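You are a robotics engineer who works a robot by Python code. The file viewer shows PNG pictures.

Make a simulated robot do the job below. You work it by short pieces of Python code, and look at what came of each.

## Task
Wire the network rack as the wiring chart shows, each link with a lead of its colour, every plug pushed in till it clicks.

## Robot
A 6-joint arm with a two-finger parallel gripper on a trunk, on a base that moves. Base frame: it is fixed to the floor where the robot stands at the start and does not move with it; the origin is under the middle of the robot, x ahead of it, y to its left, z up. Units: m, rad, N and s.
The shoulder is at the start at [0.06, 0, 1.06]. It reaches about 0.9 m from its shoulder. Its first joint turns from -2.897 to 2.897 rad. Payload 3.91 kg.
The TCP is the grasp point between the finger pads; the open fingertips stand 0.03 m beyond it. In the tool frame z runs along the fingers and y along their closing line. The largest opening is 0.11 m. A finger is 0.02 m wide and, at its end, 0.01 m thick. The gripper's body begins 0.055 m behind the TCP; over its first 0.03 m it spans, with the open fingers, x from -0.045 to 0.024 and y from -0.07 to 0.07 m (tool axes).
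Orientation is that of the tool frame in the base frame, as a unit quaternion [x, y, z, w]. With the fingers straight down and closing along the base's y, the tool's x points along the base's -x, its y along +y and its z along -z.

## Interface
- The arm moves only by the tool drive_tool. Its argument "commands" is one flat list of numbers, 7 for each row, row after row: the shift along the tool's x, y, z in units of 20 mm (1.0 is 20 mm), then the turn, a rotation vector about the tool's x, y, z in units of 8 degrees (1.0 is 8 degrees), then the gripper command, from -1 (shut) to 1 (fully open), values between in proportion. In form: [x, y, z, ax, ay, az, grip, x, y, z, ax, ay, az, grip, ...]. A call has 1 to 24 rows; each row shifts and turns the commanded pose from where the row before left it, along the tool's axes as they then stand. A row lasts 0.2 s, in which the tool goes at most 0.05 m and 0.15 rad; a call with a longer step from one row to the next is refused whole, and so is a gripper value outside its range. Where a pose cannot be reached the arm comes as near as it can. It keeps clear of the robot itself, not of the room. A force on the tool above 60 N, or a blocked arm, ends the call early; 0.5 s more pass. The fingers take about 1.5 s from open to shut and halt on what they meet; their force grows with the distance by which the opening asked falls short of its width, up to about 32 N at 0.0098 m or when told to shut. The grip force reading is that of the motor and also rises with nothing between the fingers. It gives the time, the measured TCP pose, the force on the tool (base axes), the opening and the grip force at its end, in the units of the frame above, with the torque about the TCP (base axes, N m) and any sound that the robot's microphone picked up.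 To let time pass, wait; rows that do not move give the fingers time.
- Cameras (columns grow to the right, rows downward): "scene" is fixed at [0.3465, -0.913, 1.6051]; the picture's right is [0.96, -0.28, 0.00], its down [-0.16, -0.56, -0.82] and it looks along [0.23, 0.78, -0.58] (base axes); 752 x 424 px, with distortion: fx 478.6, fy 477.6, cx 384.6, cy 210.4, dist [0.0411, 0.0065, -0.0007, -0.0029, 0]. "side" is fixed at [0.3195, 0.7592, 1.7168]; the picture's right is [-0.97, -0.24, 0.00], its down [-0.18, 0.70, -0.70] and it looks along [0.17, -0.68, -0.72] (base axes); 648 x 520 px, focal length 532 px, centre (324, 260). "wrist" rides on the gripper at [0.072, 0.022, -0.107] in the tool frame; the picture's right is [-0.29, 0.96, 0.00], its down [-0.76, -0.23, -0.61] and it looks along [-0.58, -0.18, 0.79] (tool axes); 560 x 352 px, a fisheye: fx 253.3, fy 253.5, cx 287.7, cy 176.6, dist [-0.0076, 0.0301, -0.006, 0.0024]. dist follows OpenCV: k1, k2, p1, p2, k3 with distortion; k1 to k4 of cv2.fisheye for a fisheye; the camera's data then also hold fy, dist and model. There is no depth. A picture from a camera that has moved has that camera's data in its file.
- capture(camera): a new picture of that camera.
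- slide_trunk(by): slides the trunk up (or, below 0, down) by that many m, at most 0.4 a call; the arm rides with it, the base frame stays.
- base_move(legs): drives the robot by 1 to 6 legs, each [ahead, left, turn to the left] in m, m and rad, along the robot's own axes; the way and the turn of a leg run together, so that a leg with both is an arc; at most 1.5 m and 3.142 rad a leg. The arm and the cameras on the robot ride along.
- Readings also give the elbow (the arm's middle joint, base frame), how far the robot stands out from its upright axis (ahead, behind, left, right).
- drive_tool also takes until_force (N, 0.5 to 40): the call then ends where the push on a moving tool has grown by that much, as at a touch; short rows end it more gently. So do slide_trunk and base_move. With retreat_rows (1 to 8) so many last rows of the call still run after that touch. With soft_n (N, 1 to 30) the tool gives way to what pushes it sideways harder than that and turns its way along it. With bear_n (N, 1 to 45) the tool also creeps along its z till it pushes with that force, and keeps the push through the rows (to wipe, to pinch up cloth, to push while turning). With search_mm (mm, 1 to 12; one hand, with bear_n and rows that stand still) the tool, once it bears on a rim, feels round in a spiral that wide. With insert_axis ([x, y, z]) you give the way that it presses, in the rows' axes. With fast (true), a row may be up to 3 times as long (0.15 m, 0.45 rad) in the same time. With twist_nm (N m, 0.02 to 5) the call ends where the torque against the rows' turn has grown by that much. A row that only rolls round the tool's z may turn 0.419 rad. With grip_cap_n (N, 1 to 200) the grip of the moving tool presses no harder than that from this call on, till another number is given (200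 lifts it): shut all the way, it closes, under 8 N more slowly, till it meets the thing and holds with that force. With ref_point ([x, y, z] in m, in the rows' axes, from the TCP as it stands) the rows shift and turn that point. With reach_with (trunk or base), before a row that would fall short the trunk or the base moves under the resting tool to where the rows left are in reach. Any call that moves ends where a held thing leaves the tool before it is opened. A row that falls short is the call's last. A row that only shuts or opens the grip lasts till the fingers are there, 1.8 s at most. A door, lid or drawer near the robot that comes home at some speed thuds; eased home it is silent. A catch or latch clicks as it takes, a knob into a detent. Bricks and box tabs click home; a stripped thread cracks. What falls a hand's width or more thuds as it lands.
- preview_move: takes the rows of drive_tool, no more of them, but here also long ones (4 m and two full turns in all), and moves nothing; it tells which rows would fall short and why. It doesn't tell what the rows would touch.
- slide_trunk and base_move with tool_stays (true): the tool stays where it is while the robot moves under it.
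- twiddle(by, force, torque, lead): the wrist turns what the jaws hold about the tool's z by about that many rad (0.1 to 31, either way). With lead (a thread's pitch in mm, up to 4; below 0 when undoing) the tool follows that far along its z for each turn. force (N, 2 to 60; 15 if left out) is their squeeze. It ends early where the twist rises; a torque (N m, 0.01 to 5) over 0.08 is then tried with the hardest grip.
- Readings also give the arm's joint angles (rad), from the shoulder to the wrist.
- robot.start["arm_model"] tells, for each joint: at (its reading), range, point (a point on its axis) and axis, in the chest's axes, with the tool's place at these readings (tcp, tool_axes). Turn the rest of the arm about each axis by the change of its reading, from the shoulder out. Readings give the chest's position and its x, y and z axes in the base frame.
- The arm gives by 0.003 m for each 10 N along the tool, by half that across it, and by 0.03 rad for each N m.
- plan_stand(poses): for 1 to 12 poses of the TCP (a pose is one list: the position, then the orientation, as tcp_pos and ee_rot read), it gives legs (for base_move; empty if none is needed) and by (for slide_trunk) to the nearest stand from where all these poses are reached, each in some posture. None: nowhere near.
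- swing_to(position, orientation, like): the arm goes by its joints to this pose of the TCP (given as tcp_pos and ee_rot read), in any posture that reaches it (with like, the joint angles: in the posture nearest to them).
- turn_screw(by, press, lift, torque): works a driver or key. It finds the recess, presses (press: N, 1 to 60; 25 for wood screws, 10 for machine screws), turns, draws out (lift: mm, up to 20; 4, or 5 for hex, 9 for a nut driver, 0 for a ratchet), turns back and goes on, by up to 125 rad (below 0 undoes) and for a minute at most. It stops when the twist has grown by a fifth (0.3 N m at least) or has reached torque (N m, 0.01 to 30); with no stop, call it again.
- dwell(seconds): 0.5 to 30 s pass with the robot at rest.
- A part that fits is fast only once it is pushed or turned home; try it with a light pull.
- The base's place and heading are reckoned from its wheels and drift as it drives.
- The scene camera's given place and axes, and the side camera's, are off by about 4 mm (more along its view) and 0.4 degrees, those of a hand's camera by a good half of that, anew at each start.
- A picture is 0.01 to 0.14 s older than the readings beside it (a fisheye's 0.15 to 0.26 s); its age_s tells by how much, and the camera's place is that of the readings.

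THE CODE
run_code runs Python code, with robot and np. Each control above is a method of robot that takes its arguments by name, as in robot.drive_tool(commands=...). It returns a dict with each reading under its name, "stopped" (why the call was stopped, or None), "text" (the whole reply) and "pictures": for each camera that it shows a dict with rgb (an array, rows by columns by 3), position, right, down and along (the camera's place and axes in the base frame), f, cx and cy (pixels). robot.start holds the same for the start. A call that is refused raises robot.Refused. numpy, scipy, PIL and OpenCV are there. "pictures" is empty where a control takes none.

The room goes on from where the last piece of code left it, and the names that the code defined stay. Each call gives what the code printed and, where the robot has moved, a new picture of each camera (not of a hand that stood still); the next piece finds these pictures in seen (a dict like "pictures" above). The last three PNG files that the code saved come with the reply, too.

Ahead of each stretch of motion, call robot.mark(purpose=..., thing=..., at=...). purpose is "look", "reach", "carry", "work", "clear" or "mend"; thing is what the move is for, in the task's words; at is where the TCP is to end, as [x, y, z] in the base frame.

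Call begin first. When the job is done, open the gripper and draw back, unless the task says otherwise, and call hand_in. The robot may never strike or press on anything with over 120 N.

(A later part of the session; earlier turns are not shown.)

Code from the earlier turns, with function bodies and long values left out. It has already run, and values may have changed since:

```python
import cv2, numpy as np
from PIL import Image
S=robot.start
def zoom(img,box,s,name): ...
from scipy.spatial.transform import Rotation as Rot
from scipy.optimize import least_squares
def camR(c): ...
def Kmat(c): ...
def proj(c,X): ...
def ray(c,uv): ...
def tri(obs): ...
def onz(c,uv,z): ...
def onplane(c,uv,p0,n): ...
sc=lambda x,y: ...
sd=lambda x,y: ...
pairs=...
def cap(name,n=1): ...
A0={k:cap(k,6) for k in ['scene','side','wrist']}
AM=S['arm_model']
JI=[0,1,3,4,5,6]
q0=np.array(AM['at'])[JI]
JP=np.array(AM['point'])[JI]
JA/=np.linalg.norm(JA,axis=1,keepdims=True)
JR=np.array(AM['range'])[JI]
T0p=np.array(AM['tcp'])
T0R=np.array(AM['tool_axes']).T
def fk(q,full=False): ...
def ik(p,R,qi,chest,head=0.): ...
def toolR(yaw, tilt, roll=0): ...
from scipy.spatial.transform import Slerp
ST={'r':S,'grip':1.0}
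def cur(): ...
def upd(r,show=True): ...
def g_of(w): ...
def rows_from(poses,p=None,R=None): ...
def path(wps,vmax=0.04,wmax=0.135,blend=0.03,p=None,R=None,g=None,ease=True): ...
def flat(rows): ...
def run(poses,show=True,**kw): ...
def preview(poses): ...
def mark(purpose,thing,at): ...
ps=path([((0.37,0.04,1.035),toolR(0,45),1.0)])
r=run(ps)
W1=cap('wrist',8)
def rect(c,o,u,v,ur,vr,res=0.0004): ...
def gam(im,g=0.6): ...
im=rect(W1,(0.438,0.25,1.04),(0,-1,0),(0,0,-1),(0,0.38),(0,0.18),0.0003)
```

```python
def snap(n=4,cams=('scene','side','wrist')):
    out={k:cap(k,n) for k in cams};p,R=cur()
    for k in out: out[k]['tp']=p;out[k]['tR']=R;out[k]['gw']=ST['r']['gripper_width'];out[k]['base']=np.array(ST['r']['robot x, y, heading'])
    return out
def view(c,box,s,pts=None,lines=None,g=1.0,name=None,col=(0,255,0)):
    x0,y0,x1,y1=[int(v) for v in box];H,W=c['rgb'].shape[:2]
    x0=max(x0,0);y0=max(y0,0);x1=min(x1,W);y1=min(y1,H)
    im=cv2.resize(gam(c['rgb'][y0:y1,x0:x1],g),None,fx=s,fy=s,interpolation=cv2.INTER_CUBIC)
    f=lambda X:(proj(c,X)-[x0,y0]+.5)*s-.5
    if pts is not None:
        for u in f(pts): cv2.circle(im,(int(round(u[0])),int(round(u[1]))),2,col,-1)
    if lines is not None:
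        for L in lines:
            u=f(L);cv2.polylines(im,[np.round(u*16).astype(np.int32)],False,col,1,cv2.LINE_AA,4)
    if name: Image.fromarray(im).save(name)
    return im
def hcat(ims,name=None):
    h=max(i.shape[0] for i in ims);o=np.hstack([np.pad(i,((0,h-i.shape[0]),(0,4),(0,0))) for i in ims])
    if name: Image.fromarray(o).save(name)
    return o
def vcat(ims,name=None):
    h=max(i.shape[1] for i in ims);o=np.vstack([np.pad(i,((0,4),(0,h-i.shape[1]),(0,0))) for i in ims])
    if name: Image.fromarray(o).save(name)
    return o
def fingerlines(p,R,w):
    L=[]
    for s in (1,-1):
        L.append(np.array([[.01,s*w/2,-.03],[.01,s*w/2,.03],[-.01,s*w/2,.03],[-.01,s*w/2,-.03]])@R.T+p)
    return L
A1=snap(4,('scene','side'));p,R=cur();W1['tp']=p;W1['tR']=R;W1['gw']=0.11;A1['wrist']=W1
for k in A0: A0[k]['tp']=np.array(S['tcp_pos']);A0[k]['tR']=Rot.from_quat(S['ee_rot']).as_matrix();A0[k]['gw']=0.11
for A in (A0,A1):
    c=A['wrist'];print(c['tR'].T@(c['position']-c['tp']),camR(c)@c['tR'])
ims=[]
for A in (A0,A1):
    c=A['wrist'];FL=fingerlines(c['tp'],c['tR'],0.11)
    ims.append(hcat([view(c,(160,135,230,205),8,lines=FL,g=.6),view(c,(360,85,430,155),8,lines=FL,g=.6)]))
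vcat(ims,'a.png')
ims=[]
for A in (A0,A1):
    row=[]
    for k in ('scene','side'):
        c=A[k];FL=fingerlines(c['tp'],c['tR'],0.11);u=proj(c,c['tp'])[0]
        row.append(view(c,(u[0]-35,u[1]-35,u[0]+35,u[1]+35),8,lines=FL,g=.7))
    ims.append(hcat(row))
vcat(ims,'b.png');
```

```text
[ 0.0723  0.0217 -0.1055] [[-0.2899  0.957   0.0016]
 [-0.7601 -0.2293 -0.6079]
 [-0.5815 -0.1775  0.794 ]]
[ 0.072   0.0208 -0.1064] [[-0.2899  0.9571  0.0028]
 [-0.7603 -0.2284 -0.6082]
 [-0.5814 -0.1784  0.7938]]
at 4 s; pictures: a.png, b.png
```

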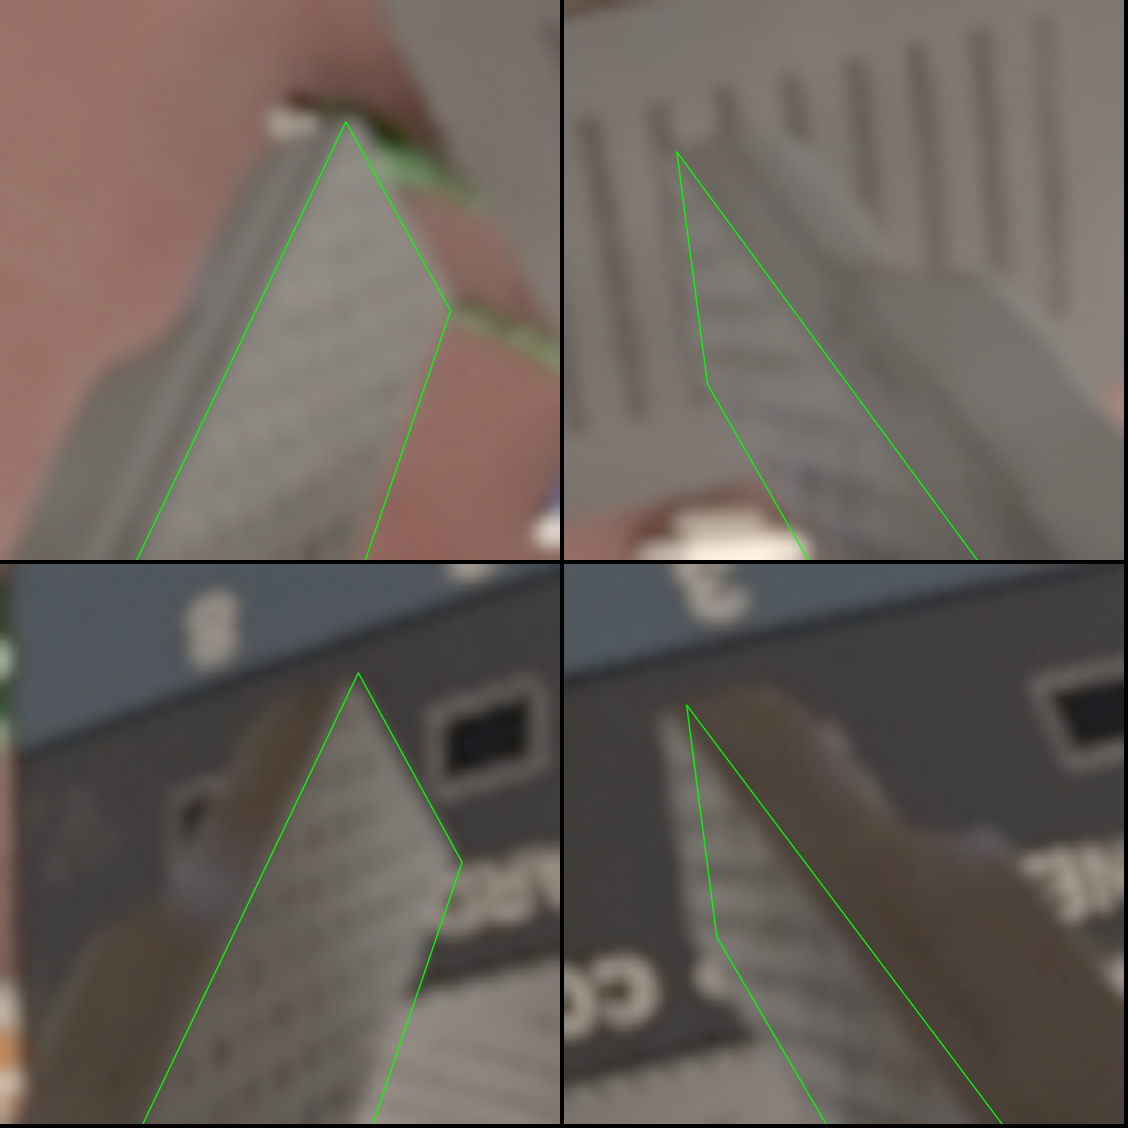

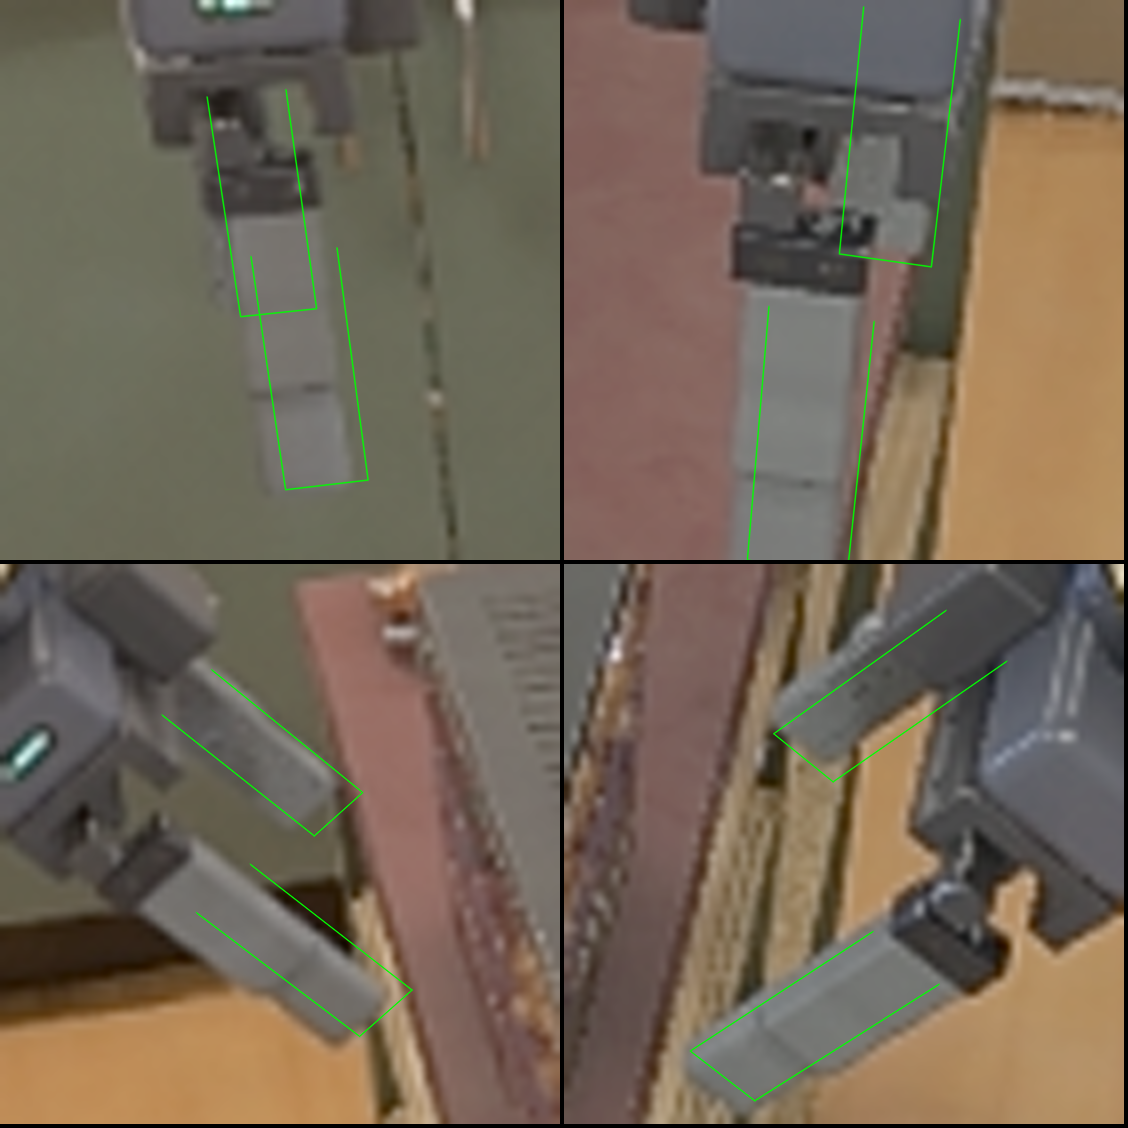

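```python
def corr(c,x):
    c2=dict(c);Rc=camR(c);c2['position']=c['position']+Rc.T@x[:3]
    R2=Rot.from_rotvec(x[3:]).as_matrix()@Rc
    c2['right'],c2['down'],c2['along']=R2;return c2
CT_p=np.array([0.0722,0.0215,-0.1064]);CT_R=Rot.from_matrix(np.array([[-0.2899,0.957,0.002],[-0.7602,-0.229,-0.608],[-0.5815,-0.178,0.794]])).as_matrix()
def toolpose(c):  # from the raw wrist camera pose
    R=camR(c).T@CT_R;return c['position']-R@CT_p,R
PORTS={(0,i) for i in range(8)}|{(1,i) for i in range(8)}|{(2,0),(2,1),(2,2),(2,6)}
def portpos(G,r,i):
    x,y,z,yaw,py,pz=G
    return np.array([x+np.sin(yaw)*i*py,y-np.cos(yaw)*i*py,z-r*pz])
# detect the port centres in a rectified picture
def detect(c,G,skip=(),dbg=False,win=0.011):
    out={};res=0.0002
    for (r,i) in sorted(PORTS):
        if (r,i) in skip: continue
        X=portpos(G,r,i);u=np.array([np.sin(G[3]),-np.cos(G[3]),0])
        uv=proj(c,X)[0]
        if not(15<uv[0]<545 and 10<uv[1]<340): continue
        im=rect(c,X,u,(0,0,-1),(-win,win),(-win,win),res).astype(float).mean(2)
        k=cv2.blur(im,(int(.009/res)|1,int(.005/res)|1));n=k.shape[0];m=int(.005/res)
        kk=k[m:n-m,m:n-m];iy,ix=np.unravel_index(kk.argmin(),kk.shape);iy+=m;ix+=m
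        lo=k[iy,ix]
        Y,Xg=np.mgrid[:n,:im.shape[1]];dx=(Xg-ix)*res;dy=(Y-iy)*res
        ring=(np.maximum(abs(dx)/.0078,abs(dy)/.0058)<1.08)&(np.maximum(abs(dx)/.0078,abs(dy)/.0058)>.92)
        hi=np.median(im[ring])
        if hi<lo*1.5+3: continue
        msk=(im<(lo+hi)/2)&(abs(dx)<.0078)&(abs(dy)<.0058)
        w=msk.any(0).sum()*res;h=msk.any(1).sum()*res;area=msk.sum()*res**2
        cx,cy=Xg[msk].mean()*res-win,Y[msk].mean()*res-win
        ok=.0095<w<.0140 and .0055<h<.0098 and area>.78*w*h
        if dbg: print(r,i,round(cx,4),round(cy,4),round(w,4),round(h,4),round(area/w/h,2),round(lo),round(hi),ok)
        if ok: out[(r,i)]=proj(c,X+u*cx+np.array([0,0,-cy]))[0]
    return out
G=np.array([0.438,0.191,0.990,0,0.0368,0.0425])
D1=detect(W1,G,skip=[(0,2),(0,7)],dbg=True)
w0=lambda x,y:np.array([180+(x+.5)/4-.5,20+(y+.5)/4-.5])
w1=lambda x,y:np.array([140+(x+.5)/4-.5,0+(y+.5)/4-.5])
wp0={'top near-y front':(108,447),'top +y front':(1022,200),'top +y back':(1025,450),'top near-y back':(218,648),'y2':(1058,420),'y1':(1115,422),'wh1':(805,537),'wh2':(795,597),'red1':(545,606),'red2':(553,660),'blueB2':(218,705),'blueB1':(268,745),'o2':(1178,485),'o1':(1226,455)}
OB=[]
for k,(a,b) in pairs.items(): OB+=[(k,A0['scene'],'scene',sc(*a)),(k,A0['side'],'side',sd(*b))]
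for k,a in wp0.items(): OB.append((k,A0['wrist'],'wrist',w0(*a)))
OB+=[('top +y front',W1,'wrist',w1(1452,468)),('bot +y front',W1,'wrist',w1(1210,45)),('bot +y front',A0['side'],'side',sd(805,777)),('bot +y front',A0['wrist'],'wrist',w0(875,128)),
('bot -y front',W1,'wrist',w1(97,365)),('bot -y front',A0['scene'],'scene',sc(308,880)),
('o5',A0['side'],'side',sd(623,1160)),('o6',A0['side'],'side',sd(596,1260)),('o5',A0['wrist'],'wrist',w0(1217,140)),('o6',A0['wrist'],'wrist',w0(1271,132))]
# fingertip corners in the wrist picture (tool frame known)
fz=lambda x0,y0,x,y:np.array([x0+(x+.5)/8-.5,y0+(y+.5)/8-.5])
FT=[((.01,-.055,.03),fz(160,135,352,680-564)),((-.01,-.055,.03),fz(160,135,455,868-564)),((.01,.055,.03),fz(360,85,662-564,710-564)),((-.01,.055,.03),fz(360,85,695-564,945-564))]
# fingertip middles in the fixed cameras
def fcam(A,k,x,y):
    u=proj(A[k],A[k]['tp'])[0];return fz(int(u[0]-35),int(u[1]-35),x,y)
FF=[(A0,'scene',(0,-.061,.03),fcam(A0,'scene',312,492)),(A0,'side',(0,-.055,.03),fcam(A0,'side',876-564,255)),
(A1,'scene',(0,.055,.03),fcam(A1,'scene',318,808-564)),(A1,'scene',(0,-.061,.03),fcam(A1,'scene',360,1024-564)),(A1,'side',(0,-.055,.03),fcam(A1,'side',796-564,745-564)),(A1,'side',(0,.061,.03),fcam(A1,'side',712-564,1095-564))]
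names=sorted({o[0] for o in OB});X0=np.array([tri([(o[1],o[3]) for o in OB if o[0]==n])[0] for n in names])
PR={'wrist':np.r_[[.002]*3,[.004]*3],'scene':np.r_[.004,.004,.007,[.006]*3],'side':np.r_[.004,.004,.007,[.006]*3]}
def unpack(v): return {'wrist':v[:6],'scene':v[6:12],'side':v[12:18]},v[18:24],dict(zip(names,v[24:].reshape(-1,3)))
def res(v):
    C,G,X=unpack(v);r=[C[k]/PR[k] for k in C]
    for n,c,k,uv in OB: r.append((proj(corr(c,C[k]),X[n])[0]-uv)/0.7)
    cw=corr(W1,C['wrist'])
    for k,uv in D1.items(): r.append((proj(cw,portpos(G,*k))[0]-uv)/0.25)
    p,R=toolpose(W1)
    for x,uv in FT: r.append((proj(cw,p+R@x)[0]-uv)/0.8)
    for A,k,x,uv in FF:
        p,R=toolpose(A['wrist']);r.append((proj(corr(A[k],C[k]),p+R@x)[0]-uv)/0.8)
    n=np.array([np.cos(G[3]),np.sin(G[3]),0])
    for k in names:
        if 'front' in k: r.append([(X[k]-G[:3])@n/0.001])
    return np.concatenate(r)
sol=least_squares(res,np.r_[np.zeros(18),G,X0.ravel()],loss='soft_l1',x_scale=0.002)
CAL,G,XP=unpack(sol.x);print(CAL,G,np.sqrt(np.mean(sol.fun**2)))
for k,v in XP.items():print(k,v)
```

```text
0 0 -0.0 0.0007 0.011 0.0068 0.93 9 35 True
0 1 0.0006 0.0004 0.011 0.0066 0.93 8 36 True
0 3 0.0013 -0.0004 0.0108 0.0066 0.93 5 34 True
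0 4 0.0014 -0.0007 0.0106 0.0064 0.94 5 33 True
0 5 0.0012 -0.0011 0.0108 0.0066 0.91 7 34 True
0 6 0.0009 -0.0014 0.0106 0.0066 0.9 7 34 True
1 0 0.0003 0.0013 0.0116 0.0072 0.91 9 46 True
1 1 0.0009 0.0007 0.0114 0.0072 0.93 8 45 True
1 2 0.0011 0.0004 0.0112 0.007 0.96 7 46 True
1 3 0.0015 -0.0002 0.0112 0.007 0.92 5 46 True
1 4 0.0015 -0.0007 0.0112 0.0068 0.93 5 45 True
1 5 0.0014 -0.001 0.0112 0.007 0.92 6 44 True
1 6 0.0011 -0.0015 0.0112 0.007 0.92 7 43 True
1 7 0.0005 -0.0019 0.0112 0.0072 0.89 9 43 True
2 0 0.0004 0.0017 0.0116 0.007 0.9 10 42 True
2 1 0.0012 0.0011 0.0114 0.007 0.91 8 41 True
2 2 0.0015 0.0005 0.0116 0.007 0.9 8 41 True
2 6 0.0011 -0.0017 0.011 0.0064 0.91 7 30 True
{'wrist': array([ 0.0003,  0.    , -0.0019,  0.001 , -0.0004, -0.0036]), 'scene': array([-0.0004,  0.0001,  0.0064, -0.0002, -0.0047,  0.0016]), 'side': array([-0.0011, -0.004 ,  0.0089,  0.0048, -0.0037, -0.0032])} [0.4391 0.1934 0.9895 0.0126 0.0377 0.0436] 0.5179948160946434
b3 [0.6194 0.2604 0.8919]
b4 [0.5918 0.2316 0.8921]
blueA1 [ 0.7268 -0.0484  0.889 ]
blueA2 [ 0.7223 -0.0874  0.8901]
blueB1 [ 0.6993 -0.165   0.8923]
blueB2 [ 0.6639 -0.1833  0.8917]
bot +y front [0.4386 0.2273 0.8833]
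bot -y front [ 0.4431 -0.1035  0.8836]
o1 [0.6622 0.448  0.8903]
o2 [0.6733 0.41   0.8905]
o3 [0.5952 0.047  0.89  ]
o5 [0.4665 0.4209 0.8912]
o6 [0.4656 0.4603 0.8903]
red1 [0.6493 0.0188 0.8928]
red2 [0.6882 0.0171 0.8929]
top +y back [0.5356 0.2277 1.0165]
top +y front [0.4384 0.2271 1.0168]
top near-y back [ 0.539  -0.1029  1.0162]
top near-y front [ 0.4428 -0.1047  1.0157]
wh1 [0.6441 0.1628 0.8926]
wh2 [0.6823 0.1536 0.8929]
y1 [0.6159 0.3573 0.8918]
y2 [0.6084 0.3184 0.8914]
at 4 s; pictures: none, as the robot has not moved
```

```python
def cc(c,k=None):
    if k is None: k={'fisheye':'wrist','radial':'scene'}.get(c.get('model'),'side')
    return corr(c,CAL[k])
def topview(c,xr,yr,z=0.894,res=0.0006,grid=0.05):
    im=rect(cc(c),(xr[1],yr[1],z),(0,-1,0),(-1,0,0),(0,yr[1]-yr[0]),(0,xr[1]-xr[0]),res).copy()
    for x in np.arange(np.ceil(xr[0]/grid)*grid,xr[1],grid):
        v=int((xr[1]-x)/res);cv2.line(im,(0,v),(8,v),(255,255,0),1);cv2.putText(im,'%.2f'%x,(10,v+4),0,.4,(255,255,0),1)
    for y in np.arange(np.ceil(yr[0]/grid)*grid,yr[1],grid):
        u=int((yr[1]-y)/res);cv2.line(im,(u,0),(u,8),(255,255,0),1);cv2.putText(im,'%.2f'%y,(u-14,20),0,.4,(255,255,0),1)
    return im
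vcat([topview(A0['side'],(0.40,0.80),(-0.34,0.52)),topview(A0['scene'],(0.40,0.80),(-0.34,0.52))],'a.png');
```

```text
at 4 s; pictures: a.png
```

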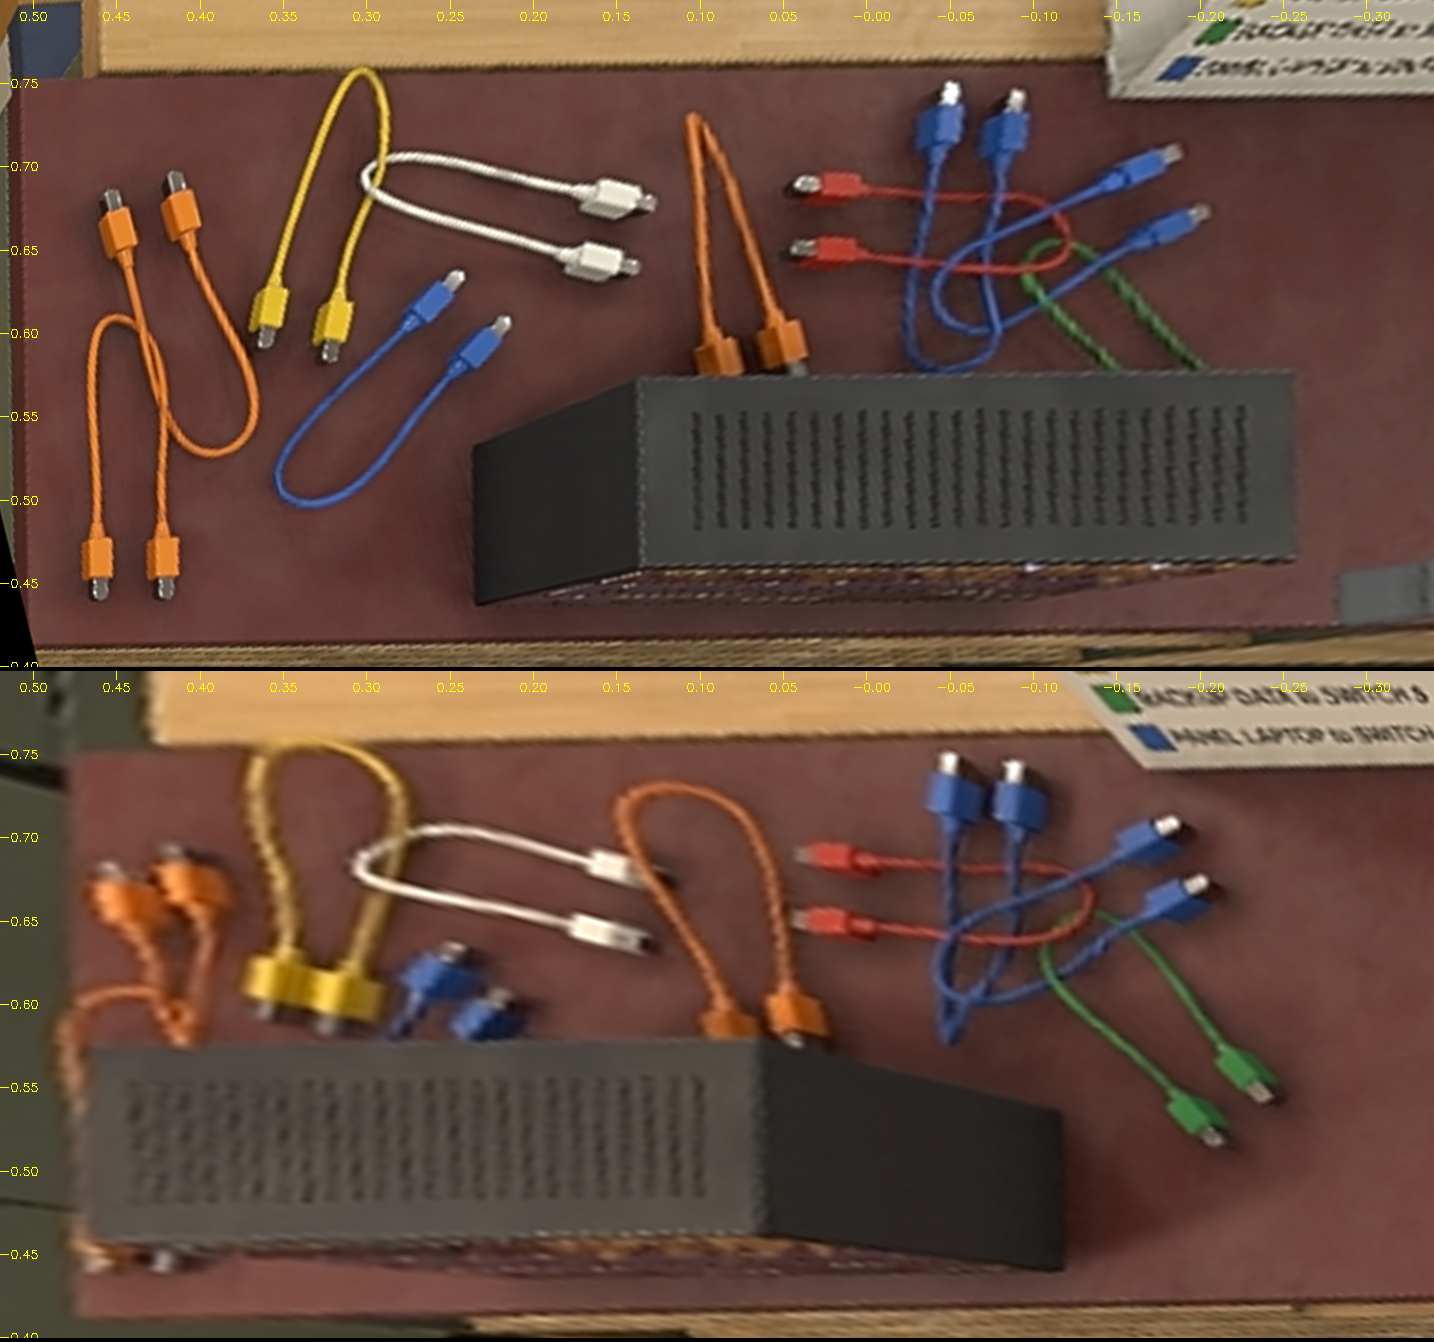

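```python
def boxpts(xr,yr,zr,n=(3,5,3)):
    return np.array([[x,y,z] for x in np.linspace(*xr,n[0]) for y in np.linspace(*yr,n[1]) for z in np.linspace(*zr,n[2])])
def ringpts(r,zs): return np.array([[r*np.cos(a),r*np.sin(a),z] for a in np.linspace(0,2*np.pi,12,endpoint=False) for z in zs])
BODY=np.vstack([boxpts((-.024,.024),(-.07,.07),(-.11,-.055),(3,9,4)),boxpts((-.045,-.024),(-.035,.035),(-.11,-.06)),ringpts(.042,(-.115,-.135,-.16)),
   boxpts((.064,.1),(.006,.044),(-.14,-.098),(3,3,3))])
def handpts(w):
    F=[]
    for s in (1,-1):
        F+=[boxpts((-.01,.01),(s*w/2,s*(w/2+.01)),(.01,.03),(3,2,3)),boxpts((-.01,.01),(s*w/2,s*(w/2+.016)),(-.055,.01),(3,2,6))]
    return np.vstack(F)
BOX={'rack':((.440,-.105,.883),(.539,.228,1.017)),'table':((.413,-.9,0),(1.6,.505,.883)),'chart':((.738,-.65,.883),(.95,-.14,1.25))}
def sdbox(X,b):
    lo,hi=np.array(b[0]),np.array(b[1]);d=np.maximum(lo-X,X-hi)
    return np.linalg.norm(np.maximum(d,0),axis=1)+np.minimum(d.max(1),0)
def curq(): return np.array(ST['r']['joint angles'])[JI]
def check(poses,chest=None,q=None,head=None,verbose=True):
    if chest is None: chest=np.array(ST['r']['chest position'])
    if head is None: head=ST['r']['robot x, y, heading'][2]
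    if q is None: q=curq()
    Rc=Rot.from_euler('z',head).as_matrix()
    m={};Q=[q];emax=0;elb=9
    for n,(p,R,g) in enumerate(poses):
        q,e=ik(p,R,q,chest,head);Q.append(q);emax=max(emax,e)
        pts=fk(q,True)[2];el=Rc@pts[2]+chest;wr=Rc@pts[4]+chest;elb=min(elb,pts[2][0])
        arm=np.vstack([np.linspace(el,wr,14),np.linspace(wr,p-R[:,2]*.16,3)])
        for k,b in BOX.items():
            for nm,d in (('body',sdbox(BODY@R.T+p,b).min()),('fing',sdbox(handpts((g+1)*.055)@R.T+p,b).min()),('arm',sdbox(arm,b).min()-.045)):
                if d<m.get((k,nm),(9,))[0]: m[(k,nm)]=(round(float(d),3),n)
    Q=np.array(Q);marg=np.minimum(Q[1:]-JR[:,0],JR[:,1]-Q[1:]).min(0)
    o=dict(n=len(poses),err=round(emax,4),elbx=round(elb,3),step=np.abs(np.diff(Q,axis=0)).max(0).round(2),marg=marg.round(2),q=Q[-1].round(2),minq5=round(np.abs(Q[1:,4]-.097).min(),2),clr={k:v for k,v in m.items() if v[0]<0.03})
    if verbose: print(o)
    o['Q']=Q
    return o
GOFF=np.array([0.001,0,0.002])  # fingertip middle in the plug frame
def grasp_pose(c,yaw,tilt=45):
    R=toolR(yaw,tilt);Rz=Rot.from_euler('z',yaw,degrees=True).as_matrix()
    return np.asarray(c)+Rz@GOFF-0.03*R[:,2],R
G=np.array([0.4402,0.1942,0.9895,0.0126,0.038,0.044])
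for cz in (0.889,0.93,0.96):
  print('chest',cz)
  for k in [(0,0),(0,3),(0,5),(0,7),(1,0),(1,4),(1,7),(2,0),(2,2),(2,6)]:
    p,R=grasp_pose(portpos(G,*k)-[0.011+0.03,0,0],0.7)
    o=check([(p,R,-.7)],np.array([0,0,cz]),np.array([-3*p[1],0,2,-3*p[1],.6,3*p[1]]),verbose=False);print(k,o['err'],o['elbx'],o['q'])
PL={'b3':((0.6194,0.2604,0.891),-50),'b4':((0.5918,0.2316,0.891),-50),'blueA1':((0.7268,-0.0484,.891),-8),'blueA2':((0.7223,-0.0874,.891),-8),
'blueB1':((0.6993,-0.165,.891),-62),'blueB2':((0.6639,-0.1833,.891),-62),'o1':((0.6622,0.448,.891),14),'o2':((0.6733,0.41,.891),14),
'o3':((0.5952,0.047,.891),-166),'o4':((0.586,0.086,.891),-166),'o5':((0.4665,0.4209,.891),-179),'o6':((0.4656,0.4603,.891),-179),
'red1':((0.6493,0.0188,.891),88),'red2':((0.6882,0.0171,.891),88),'wh1':((0.6441,0.1628,.891),-102),'wh2':((0.6823,0.1536,.891),-102),
'y1':((0.6159,0.3573,.891),170),'y2':((0.6084,0.3184,.891),170),'g1':((0.535,-0.197,.891),-138),'g2':((0.562,-0.228,.891),-138)}
pg,Rg=grasp_pose(*PL['b3'])
g0=g_of(0.032)
ps=path([((0.39,0.12,1.11),toolR(-5,40),0.4),((0.53,0.32,1.09),toolR(-42,45),g0),(pg+[-0.008,0.01,0.045],Rg,g0)],blend=0.06)
check(ps);preview(ps)
check([(pg,Rg,g0)],q=check(ps,verbose=False)['Q'][-1]);
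```

```text
chest 0.889
(0, 0) 0.0 0.016 [-0.83 -0.1   1.85 -0.71  0.93  1.13]
(0, 3) 0.0 -0.066 [-0.42 -0.3   1.99 -0.42  0.76  0.61]
(0, 5) 0.0 -0.095 [-0.01 -0.36  2.02 -0.    0.69  0.01]
(0, 7) 0.0 -0.068 [ 0.39 -0.3   1.99  0.42  0.75 -0.61]
(1, 0) 0.0 0.027 [-0.83 -0.05  1.95 -0.79  0.82  1.26]
(1, 4) 0.0 -0.073 [-0.23 -0.3   2.13 -0.29  0.56  0.4 ]
(1, 7) 0.0 -0.054 [ 0.39 -0.26  2.11  0.5   0.62 -0.71]
(2, 0) 0.0 0.044 [-0.83  0.02  2.04 -0.91  0.71  1.43]
(2, 2) 0.0 -0.004 [-0.59 -0.13  2.16 -0.81  0.56  1.15]
(2, 6) 0.0 -0.051 [ 0.2  -0.23  2.23  0.39  0.39 -0.51]
chest 0.93
(0, 0) 0.0 0.027 [-0.83 -0.05  1.95 -0.78  0.82  1.25]
(0, 3) 0.0 -0.054 [-0.42 -0.26  2.1  -0.5   0.63  0.71]
(0, 5) 0.0 -0.083 [-0.01 -0.32  2.13 -0.01  0.55  0.01]
(0, 7) 0.0 -0.056 [ 0.39 -0.27  2.1   0.49  0.62 -0.7 ]
(1, 0) 0.0 0.043 [-0.83  0.01  2.03 -0.9   0.72  1.41]
(1, 4) 0.0 -0.052 [-0.23 -0.24  2.22 -0.39  0.41  0.51]
(1, 7) 0.0 -0.033 [ 0.39 -0.2   2.2   0.64  0.48 -0.88]
(2, 0) 0.0 0.066 [-0.83  0.11  2.11 -1.08  0.63  1.64]
(2, 2) 0.0 0.025 [-0.59 -0.03  2.24 -1.06  0.46  1.44]
(2, 6) 0.0 -0.016 [ 0.2  -0.13  2.31  0.68  0.24 -0.81]
chest 0.96
(0, 0) 0.0 0.037 [-0.83 -0.01  2.01 -0.86  0.75  1.36]
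(0, 3) 0.0 -0.04 [-0.42 -0.22  2.17 -0.59  0.53  0.82]
(0, 5) 0.0 -0.068 [-0.01 -0.28  2.2  -0.01  0.43  0.01]
(0, 7) 0.0 -0.042 [ 0.39 -0.22  2.17  0.58  0.53 -0.81]
(1, 0) 0.0 0.058 [-0.83  0.08  2.09 -1.02  0.66  1.56]
(1, 4) 0.0 -0.029 [-0.23 -0.17  2.29 -0.55  0.29  0.69]
(1, 7) 0.0 -0.011 [ 0.39 -0.13  2.26  0.83  0.39 -1.08]
(2, 0) 0.0 0.085 [-0.83  0.19  2.15 -1.24  0.58  1.83]
(2, 2) 0.0 0.052 [-0.59  0.06  2.29 -1.33  0.41  1.74]
(2, 6) 0.0 0.018 [ 0.2  -0.03  2.36  1.33  0.15 -1.48]
{'n': 14, 'err': np.float64(0.0), 'elbx': np.float64(-0.073), 'step': array([0.14, 0.15, 0.18, 0.11, 0.1 , 0.18]), 'marg': array([2.02, 1.16, 0.64, 2.07, 0.32, 1.39]), 'q': array([-0.73,  0.89,  0.71, -0.79,  1.57,  1.61]), 'minq5': np.float64(0.88), 'clr': {}}
14 every row is in reach
{'n': 1, 'err': np.float64(0.0), 'elbx': np.float64(0.265), 'step': array([0.02, 0.02, 0.09, 0.  , 0.1 , 0.07]), 'marg': array([2.16, 1.15, 0.77, 2.07, 0.53, 1.32]), 'q': array([-0.71,  0.91,  0.8 , -0.79,  1.48,  1.68]), 'minq5': np.float64(1.38), 'clr': {('rack', 'body'): (0.02, 0), ('table', 'fing'): (0.003, 0)}}
at 4 s; pictures: scene, wrist, side
```

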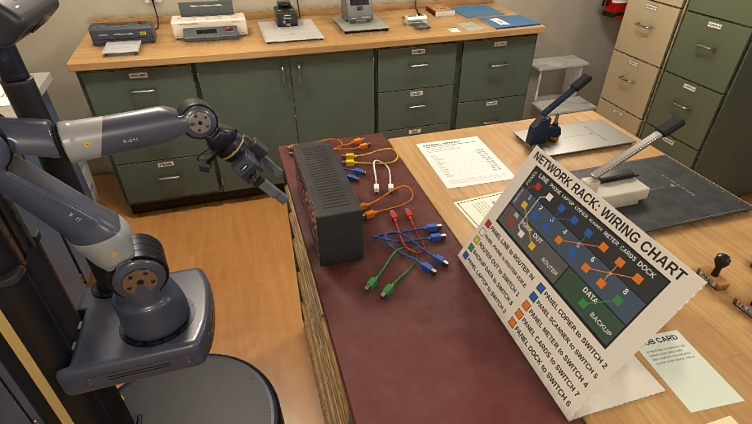

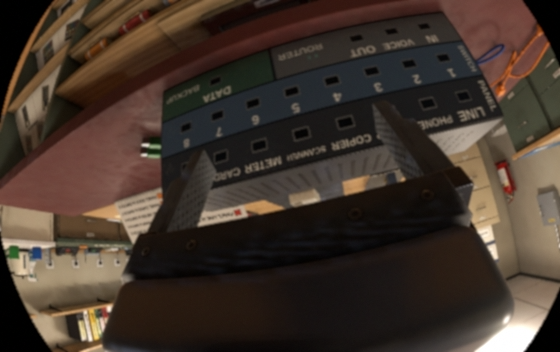

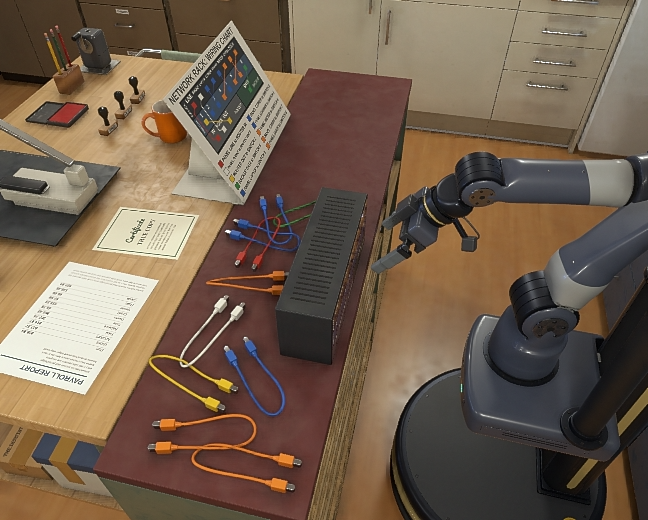

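```python
mark('reach','blue lead, first plug',pg)
r=run(ps)
B=snap(3)
LW,WW,HW=0.022,0.016,0.016
def pluglines(c,Rp,L=None,W=None,H=None,tip=True):
    L=L or LW;W=W or WW;H=H or HW
    def bx(x0,x1,w,h):
        a=np.array([[x0,w/2,h/2],[x0,-w/2,h/2],[x0,-w/2,-h/2],[x0,w/2,-h/2],[x0,w/2,h/2]]);b=a.copy();b[:,0]=x1
        return [a,b]+[np.array([a[i],b[i]]) for i in range(4)]
    Ls=bx(-L/2,L/2,W,H)+(bx(L/2,L/2+.012,.011,.0065) if tip else [])
    return [l@Rp.T+c for l in Ls]
Rz=lambda d:Rot.from_euler('z',d,degrees=True).as_matrix()
c=cc(B['wrist']);u=proj(c,PL['b3'][0])[0];print(u)
bxx=(u[0]-70,u[1]-60,u[0]+70,u[1]+60)
hcat([view(c,bxx,5,g=.8),view(c,bxx,5,lines=pluglines(np.array(PL['b3'][0]),Rz(-50))+fingerlines(*toolpose(B['wrist']),ST['r']['gripper_width']),g=.8)],'a.png');
```

```text
t 8.1 p [0.5986 0.2855 0.9599] F [0.1, -0.3, 0.1] w 0.0326 gf 0.0 q [-0.728, 0.873, 0.0, 0.733, -0.785, 1.566, 1.613] | stop: None ["joints allow a turn about the tool's z of: [1.396, -4.538]"]
[277.5368  83.2154]
at 8 s; pictures: scene, wrist, side, a.png
```

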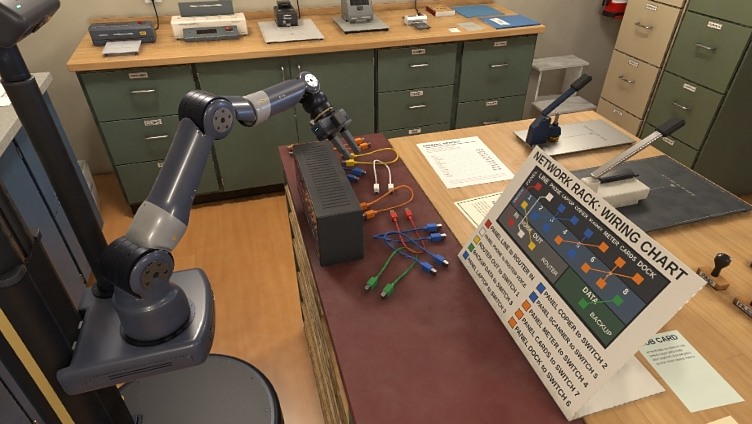

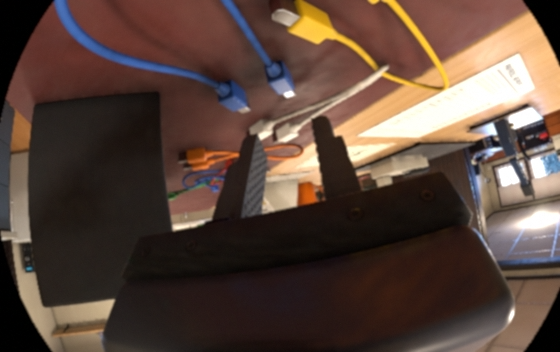

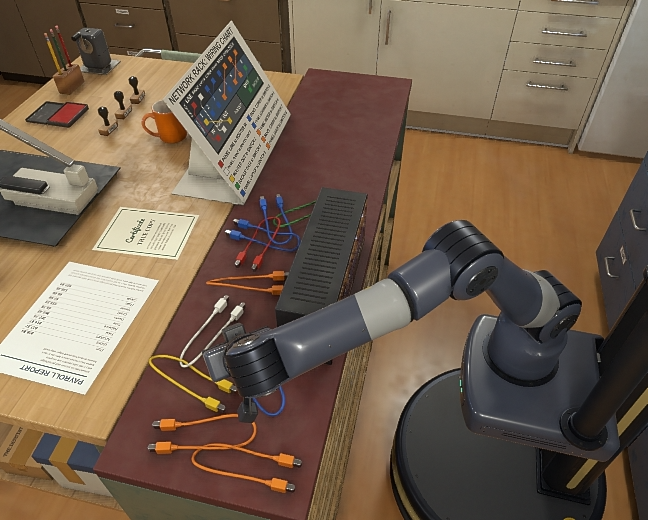

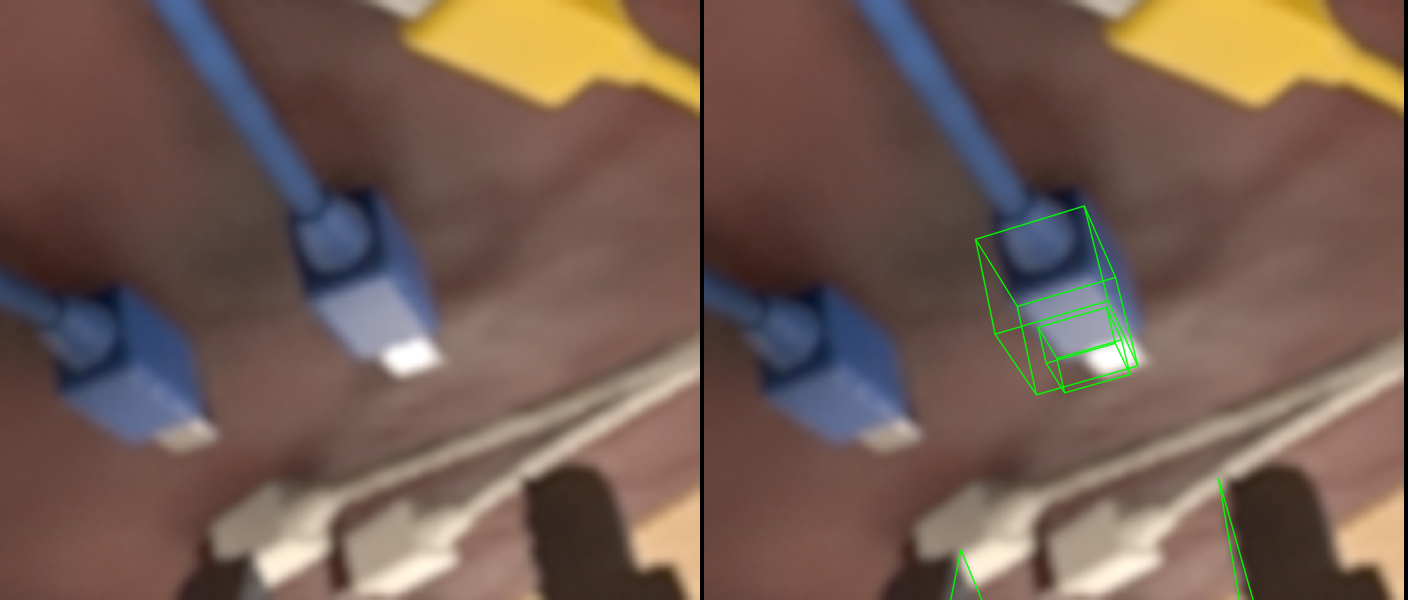

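```python
B['wrist']={**B['wrist'],**cap('wrist',8)}
c=cc(B['wrist'])
view(c,(200,0,350,150),9,g=.8,name='a.png')
# a light calibration picture of the fixed views
hcat([view(cc(B['scene']),(330,130,400,200),10),view(cc(A0['side']),(200,325,270,395),10)],'b.png');
```

```text
at 8 s; pictures: a.png, b.png
```

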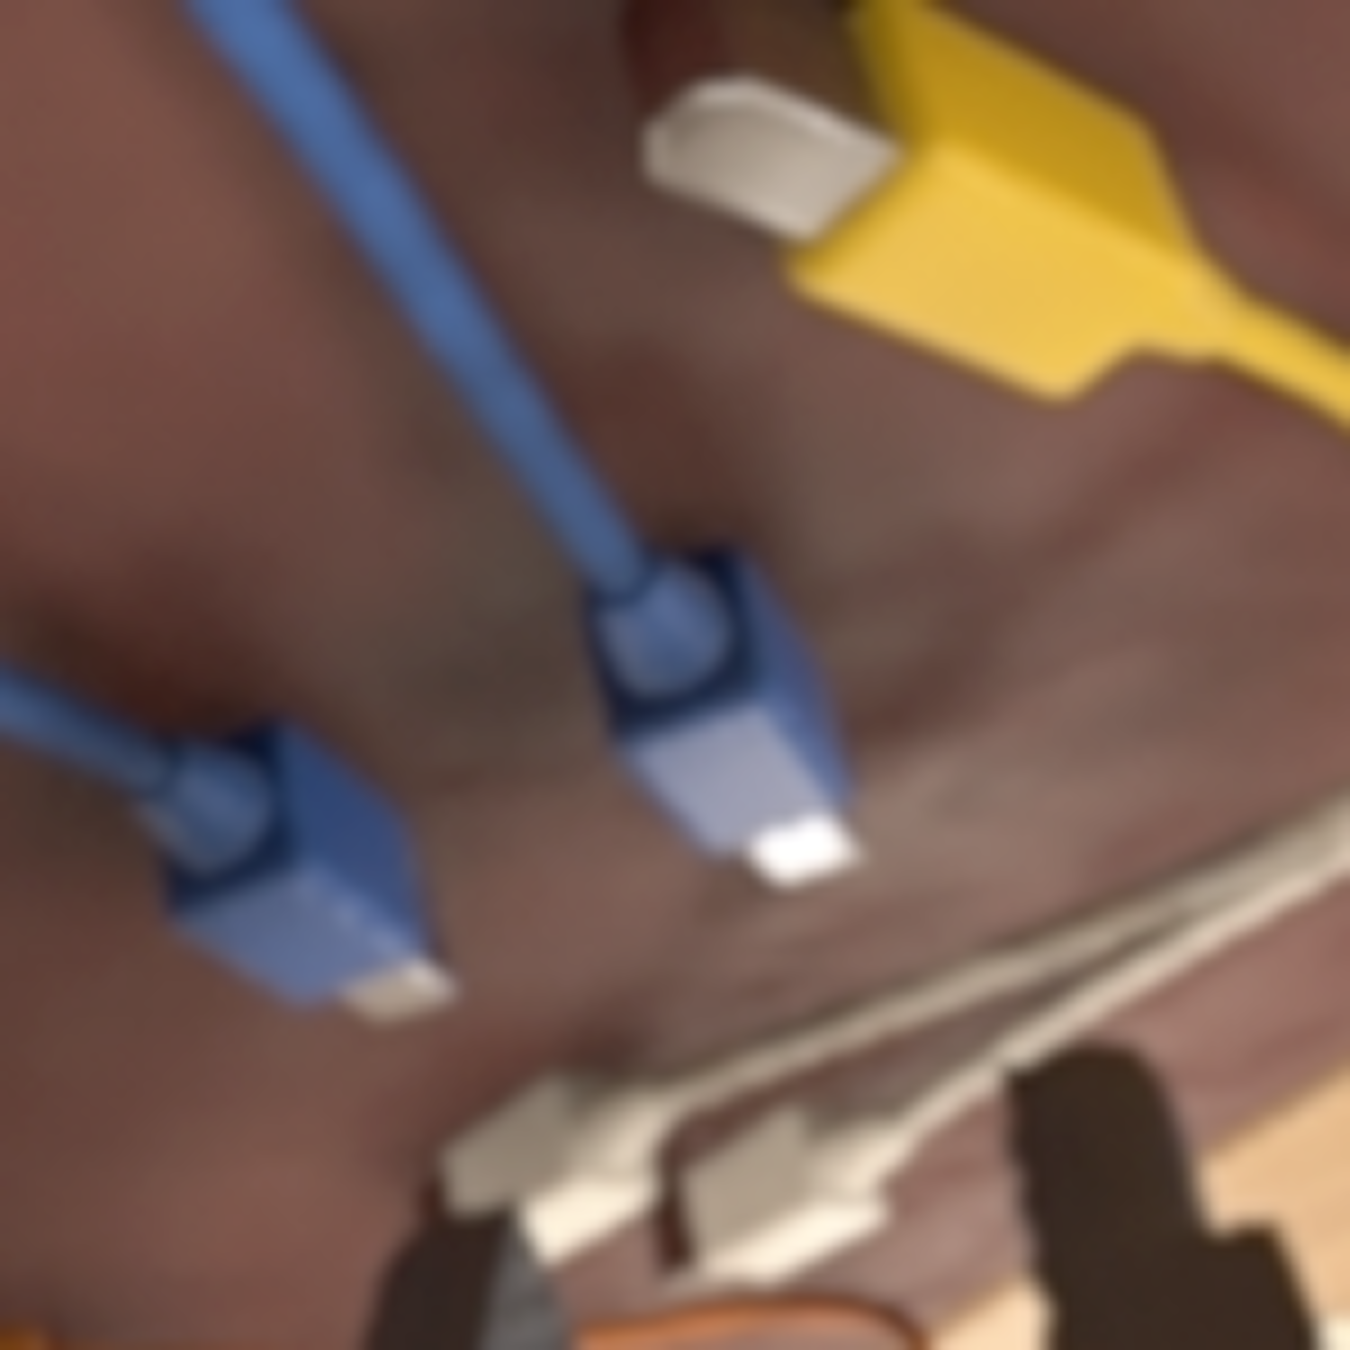

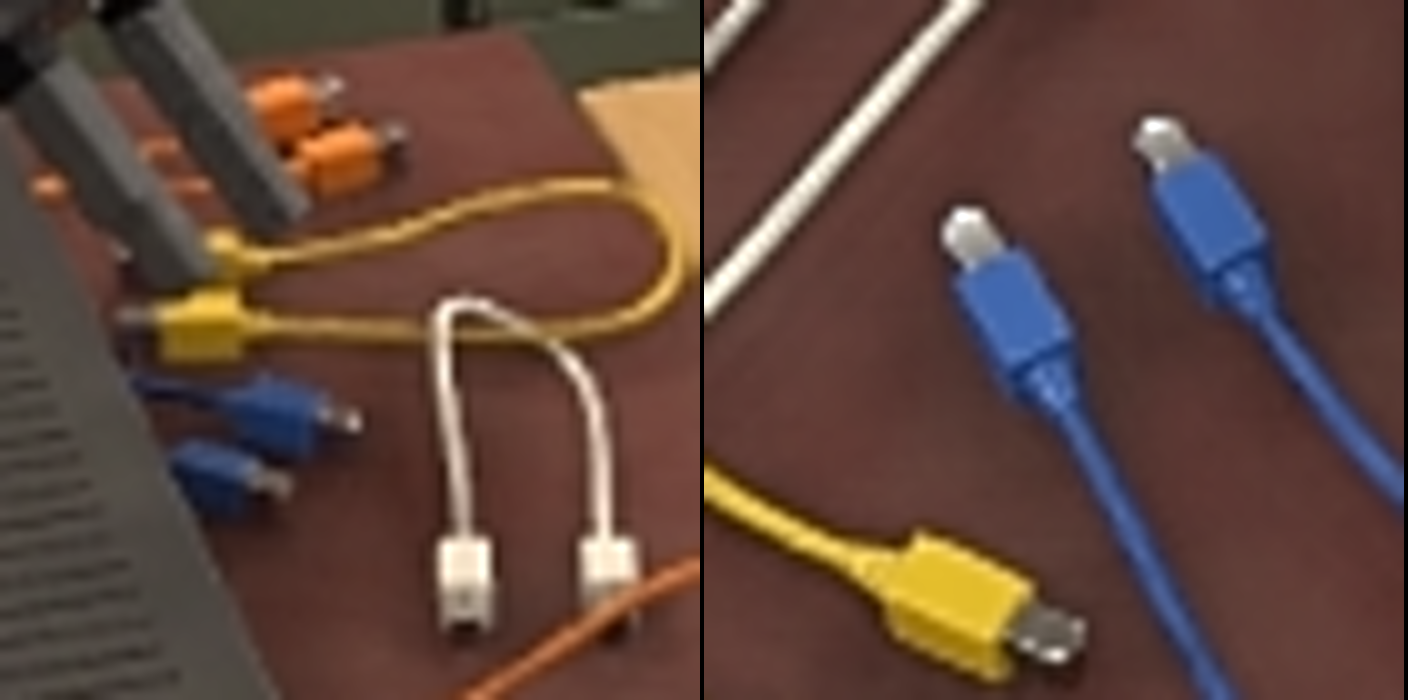

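```python
from scipy.ndimage import map_coordinates,gaussian_filter,gaussian_filter1d
from scipy.spatial import ConvexHull
FEAT={'blue':(-1,0,1),'yellow':(0,1,-1),'orange':(1,0,-1),'red':(1,-1,0),'green':(-1,1,0),'white':(0,.5,.5)}
DIM=np.array([0.024,0.014,0.016])
SG=np.array([[a,b,c] for a in(-1,1) for b in(-1,1) for c in(-1,1)])*.5
def inpoly(pts,poly,m=0):
    poly=poly.astype(np.float32);return np.array([cv2.pointPolygonTest(poly,(float(p[0]),float(p[1])),True)>-m for p in pts])
def hull(uv): return uv[ConvexHull(uv).vertices]
def bootpts(dim):
    a=np.linspace(0,2*np.pi,10,endpoint=False)
    return np.vstack([np.c_[np.full(10,x),r*np.cos(a),r*np.sin(a)] for x,r in((-dim[0]/2,.005),(-dim[0]/2-.012,.003),(-dim[0]/2-.03,.003))])
def fingerhulls(c,tp,tR,w):
    H=[]
    for s in(1,-1):
        for X in (boxpts((-.01,.01),(s*w/2,s*(w/2+.01)),(.008,.03),(2,2,2)),boxpts((-.01,.01),(s*w/2,s*(w/2+.016)),(-.05,.01),(2,2,2))):
            H.append((s,hull(proj(c,X@tR.T+tp))))
    return H
def edge_samples(c,col,ctr,Rp,dim,rng,occ=(),minc=6,step=1.5):
    F=c['rgb'].astype(float)@np.array(FEAT[col],float)
    C=SG*dim@Rp.T+ctr;uv=proj(c,C);hv=ConvexHull(uv).vertices;cen=uv.mean(0)
    boot=hull(proj(c,bootpts(dim)@Rp.T+ctr))
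    tip=hull(proj(c,(SG*[.014,.0095,.005]+[dim[0]/2+.007,0,0])@Rp.T+ctr))
    out=[]
    for a,b in zip(hv,np.roll(hv,-1)):
        d=uv[b]-uv[a];l=np.linalg.norm(d)
        if l<3: continue
        n=np.array([d[1],-d[0]])/l
        if n@(uv[a]-cen)<0:n=-n
        m=min(1.8,l*.3)/l;ts=np.linspace(m,1-m,max(2,int(l/step)))
        loc=SG[a]+(SG[b]-SG[a])*ts[:,None];q=proj(c,loc*dim@Rp.T+ctr)
        bad=inpoly(q+n*1.0,boot,1.0)
        if col=='white': bad|=inpoly(q+n,tip,1.)
        for o in occ: bad|=inpoly(q-n*.7,o,0.7)
        s=np.arange(-rng-2,rng+2.01,.25)
        for L_,q_,b_ in zip(loc,q,bad):
            if b_: continue
            pp=q_+s[:,None]*n
            if pp.min()<1 or pp[:,0].max()>F.shape[1]-2 or pp[:,1].max()>F.shape[0]-2: continue
            f=map_coordinates(F,[pp[:,1],pp[:,0]],order=1);g=-gaussian_filter1d(f,2.5,order=1)*4
            gw=g*np.exp(-.5*(s/(rng*1.2))**2);gw[abs(s)>rng]=-1;i=gw.argmax()
            if g[i]<minc*.5 or abs(s[i])>=rng-.01: continue
            lo,hi=max(i-4,0),min(i+5,len(s));w=np.maximum(g[lo:hi]-.6*g[i],0);s0=(w*s[lo:hi]).sum()/w.sum()
            out.append((L_,q_+s0*n,n))
    return out
def fitplug(cams,col,posef,x0,sig,dim=None,rngs=(5,3.5,2.5,2,2),occ=None,freedim=False):
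    """posef(x)->(centre,R); prior sigma sig about x0"""
    dim=DIM.copy() if dim is None else np.array(dim);x0=np.array(x0,float);x=x0.copy();sig=np.array(sig,float);nx=len(x);d0=dim.copy()
    for rng in rngs:
        ctr,Rp=posef(x)
        E=[edge_samples(c,col,ctr,Rp,dim,rng if c.get('model')=='fisheye' else min(rng,2.5),occ[i] if occ else ()) for i,c in enumerate(cams)]
        E=[[np.array(z) for z in zip(*e)] if len(e) else None for e in E]
        def f(v):
            ctr,Rp=posef(v[:nx]);dm=v[nx:] if freedim else dim;r=[(v[:nx]-x0)/sig]
            if freedim:r.append((dm-d0)/.002)
            for c,e in zip(cams,E):
                if e is not None: r.append(((proj(c,e[0]*dm@Rp.T+ctr)-e[1])*e[2]).sum(1)/c.get('sig',0.5))
            return np.concatenate(r)
        s=least_squares(f,np.r_[x,dim] if freedim else x,loss='cauchy',f_scale=max(1,rng/2),x_scale=np.r_[sig,[.002]*3] if freedim else sig)
        x=s.x[:nx]
        if freedim: dim=s.x[nx:]
    rr=s.fun[nx:]
    return x,dict(dim=dim,n=[0 if e is None else len(e[0]) for e in E],med=float(np.median(abs(rr))*.5) if len(rr) else None,E=E)
ZT=0.891
def tablepose(x): return np.array([x[0],x[1],x[3]]),Rz(x[2])
LW,WW,HW=DIM
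ims=[]
for nm,col,y0 in (('b3','blue',-42),('b4','blue',-42),('y2','yellow',170)):
    cams=[cc(B['wrist']),cc(A0['side']),cc(A0['scene'])]
    x,o=fitplug(cams[:2],col,tablepose,[*PL[nm][0][:2],y0,.891],[.005,.005,10,.003],freedim=True)
    print(nm,x,o['dim'],o['n'],o['med'])
    row=[]
    for c,h,s in zip(cams,(35,14,14),(6,15,15)):
        u=proj(c,tablepose(x)[0])[0];row.append(view(c,(u[0]-h,u[1]-h,u[0]+h,u[1]+h),s,lines=pluglines(*tablepose(x),*o['dim']),g=.8))
    ims.append(hcat(row))
vcat(ims,'a.png');
```

```text
b3 [  0.6185   0.2667 -46.2924   0.8921] [0.0263 0.0125 0.0154] [57, 25] 0.2775983781875671
b4 [  0.5972   0.2218 -45.1473   0.8752] [0.0247 0.0151 0.0047] [25, 19] 0.05811727947785287
y2 [  0.6174   0.3123 168.2409   0.8777] [0.0252 0.0143 0.0162] [53, 24] 0.055635966525234656
at 8 s; pictures: a.png
```

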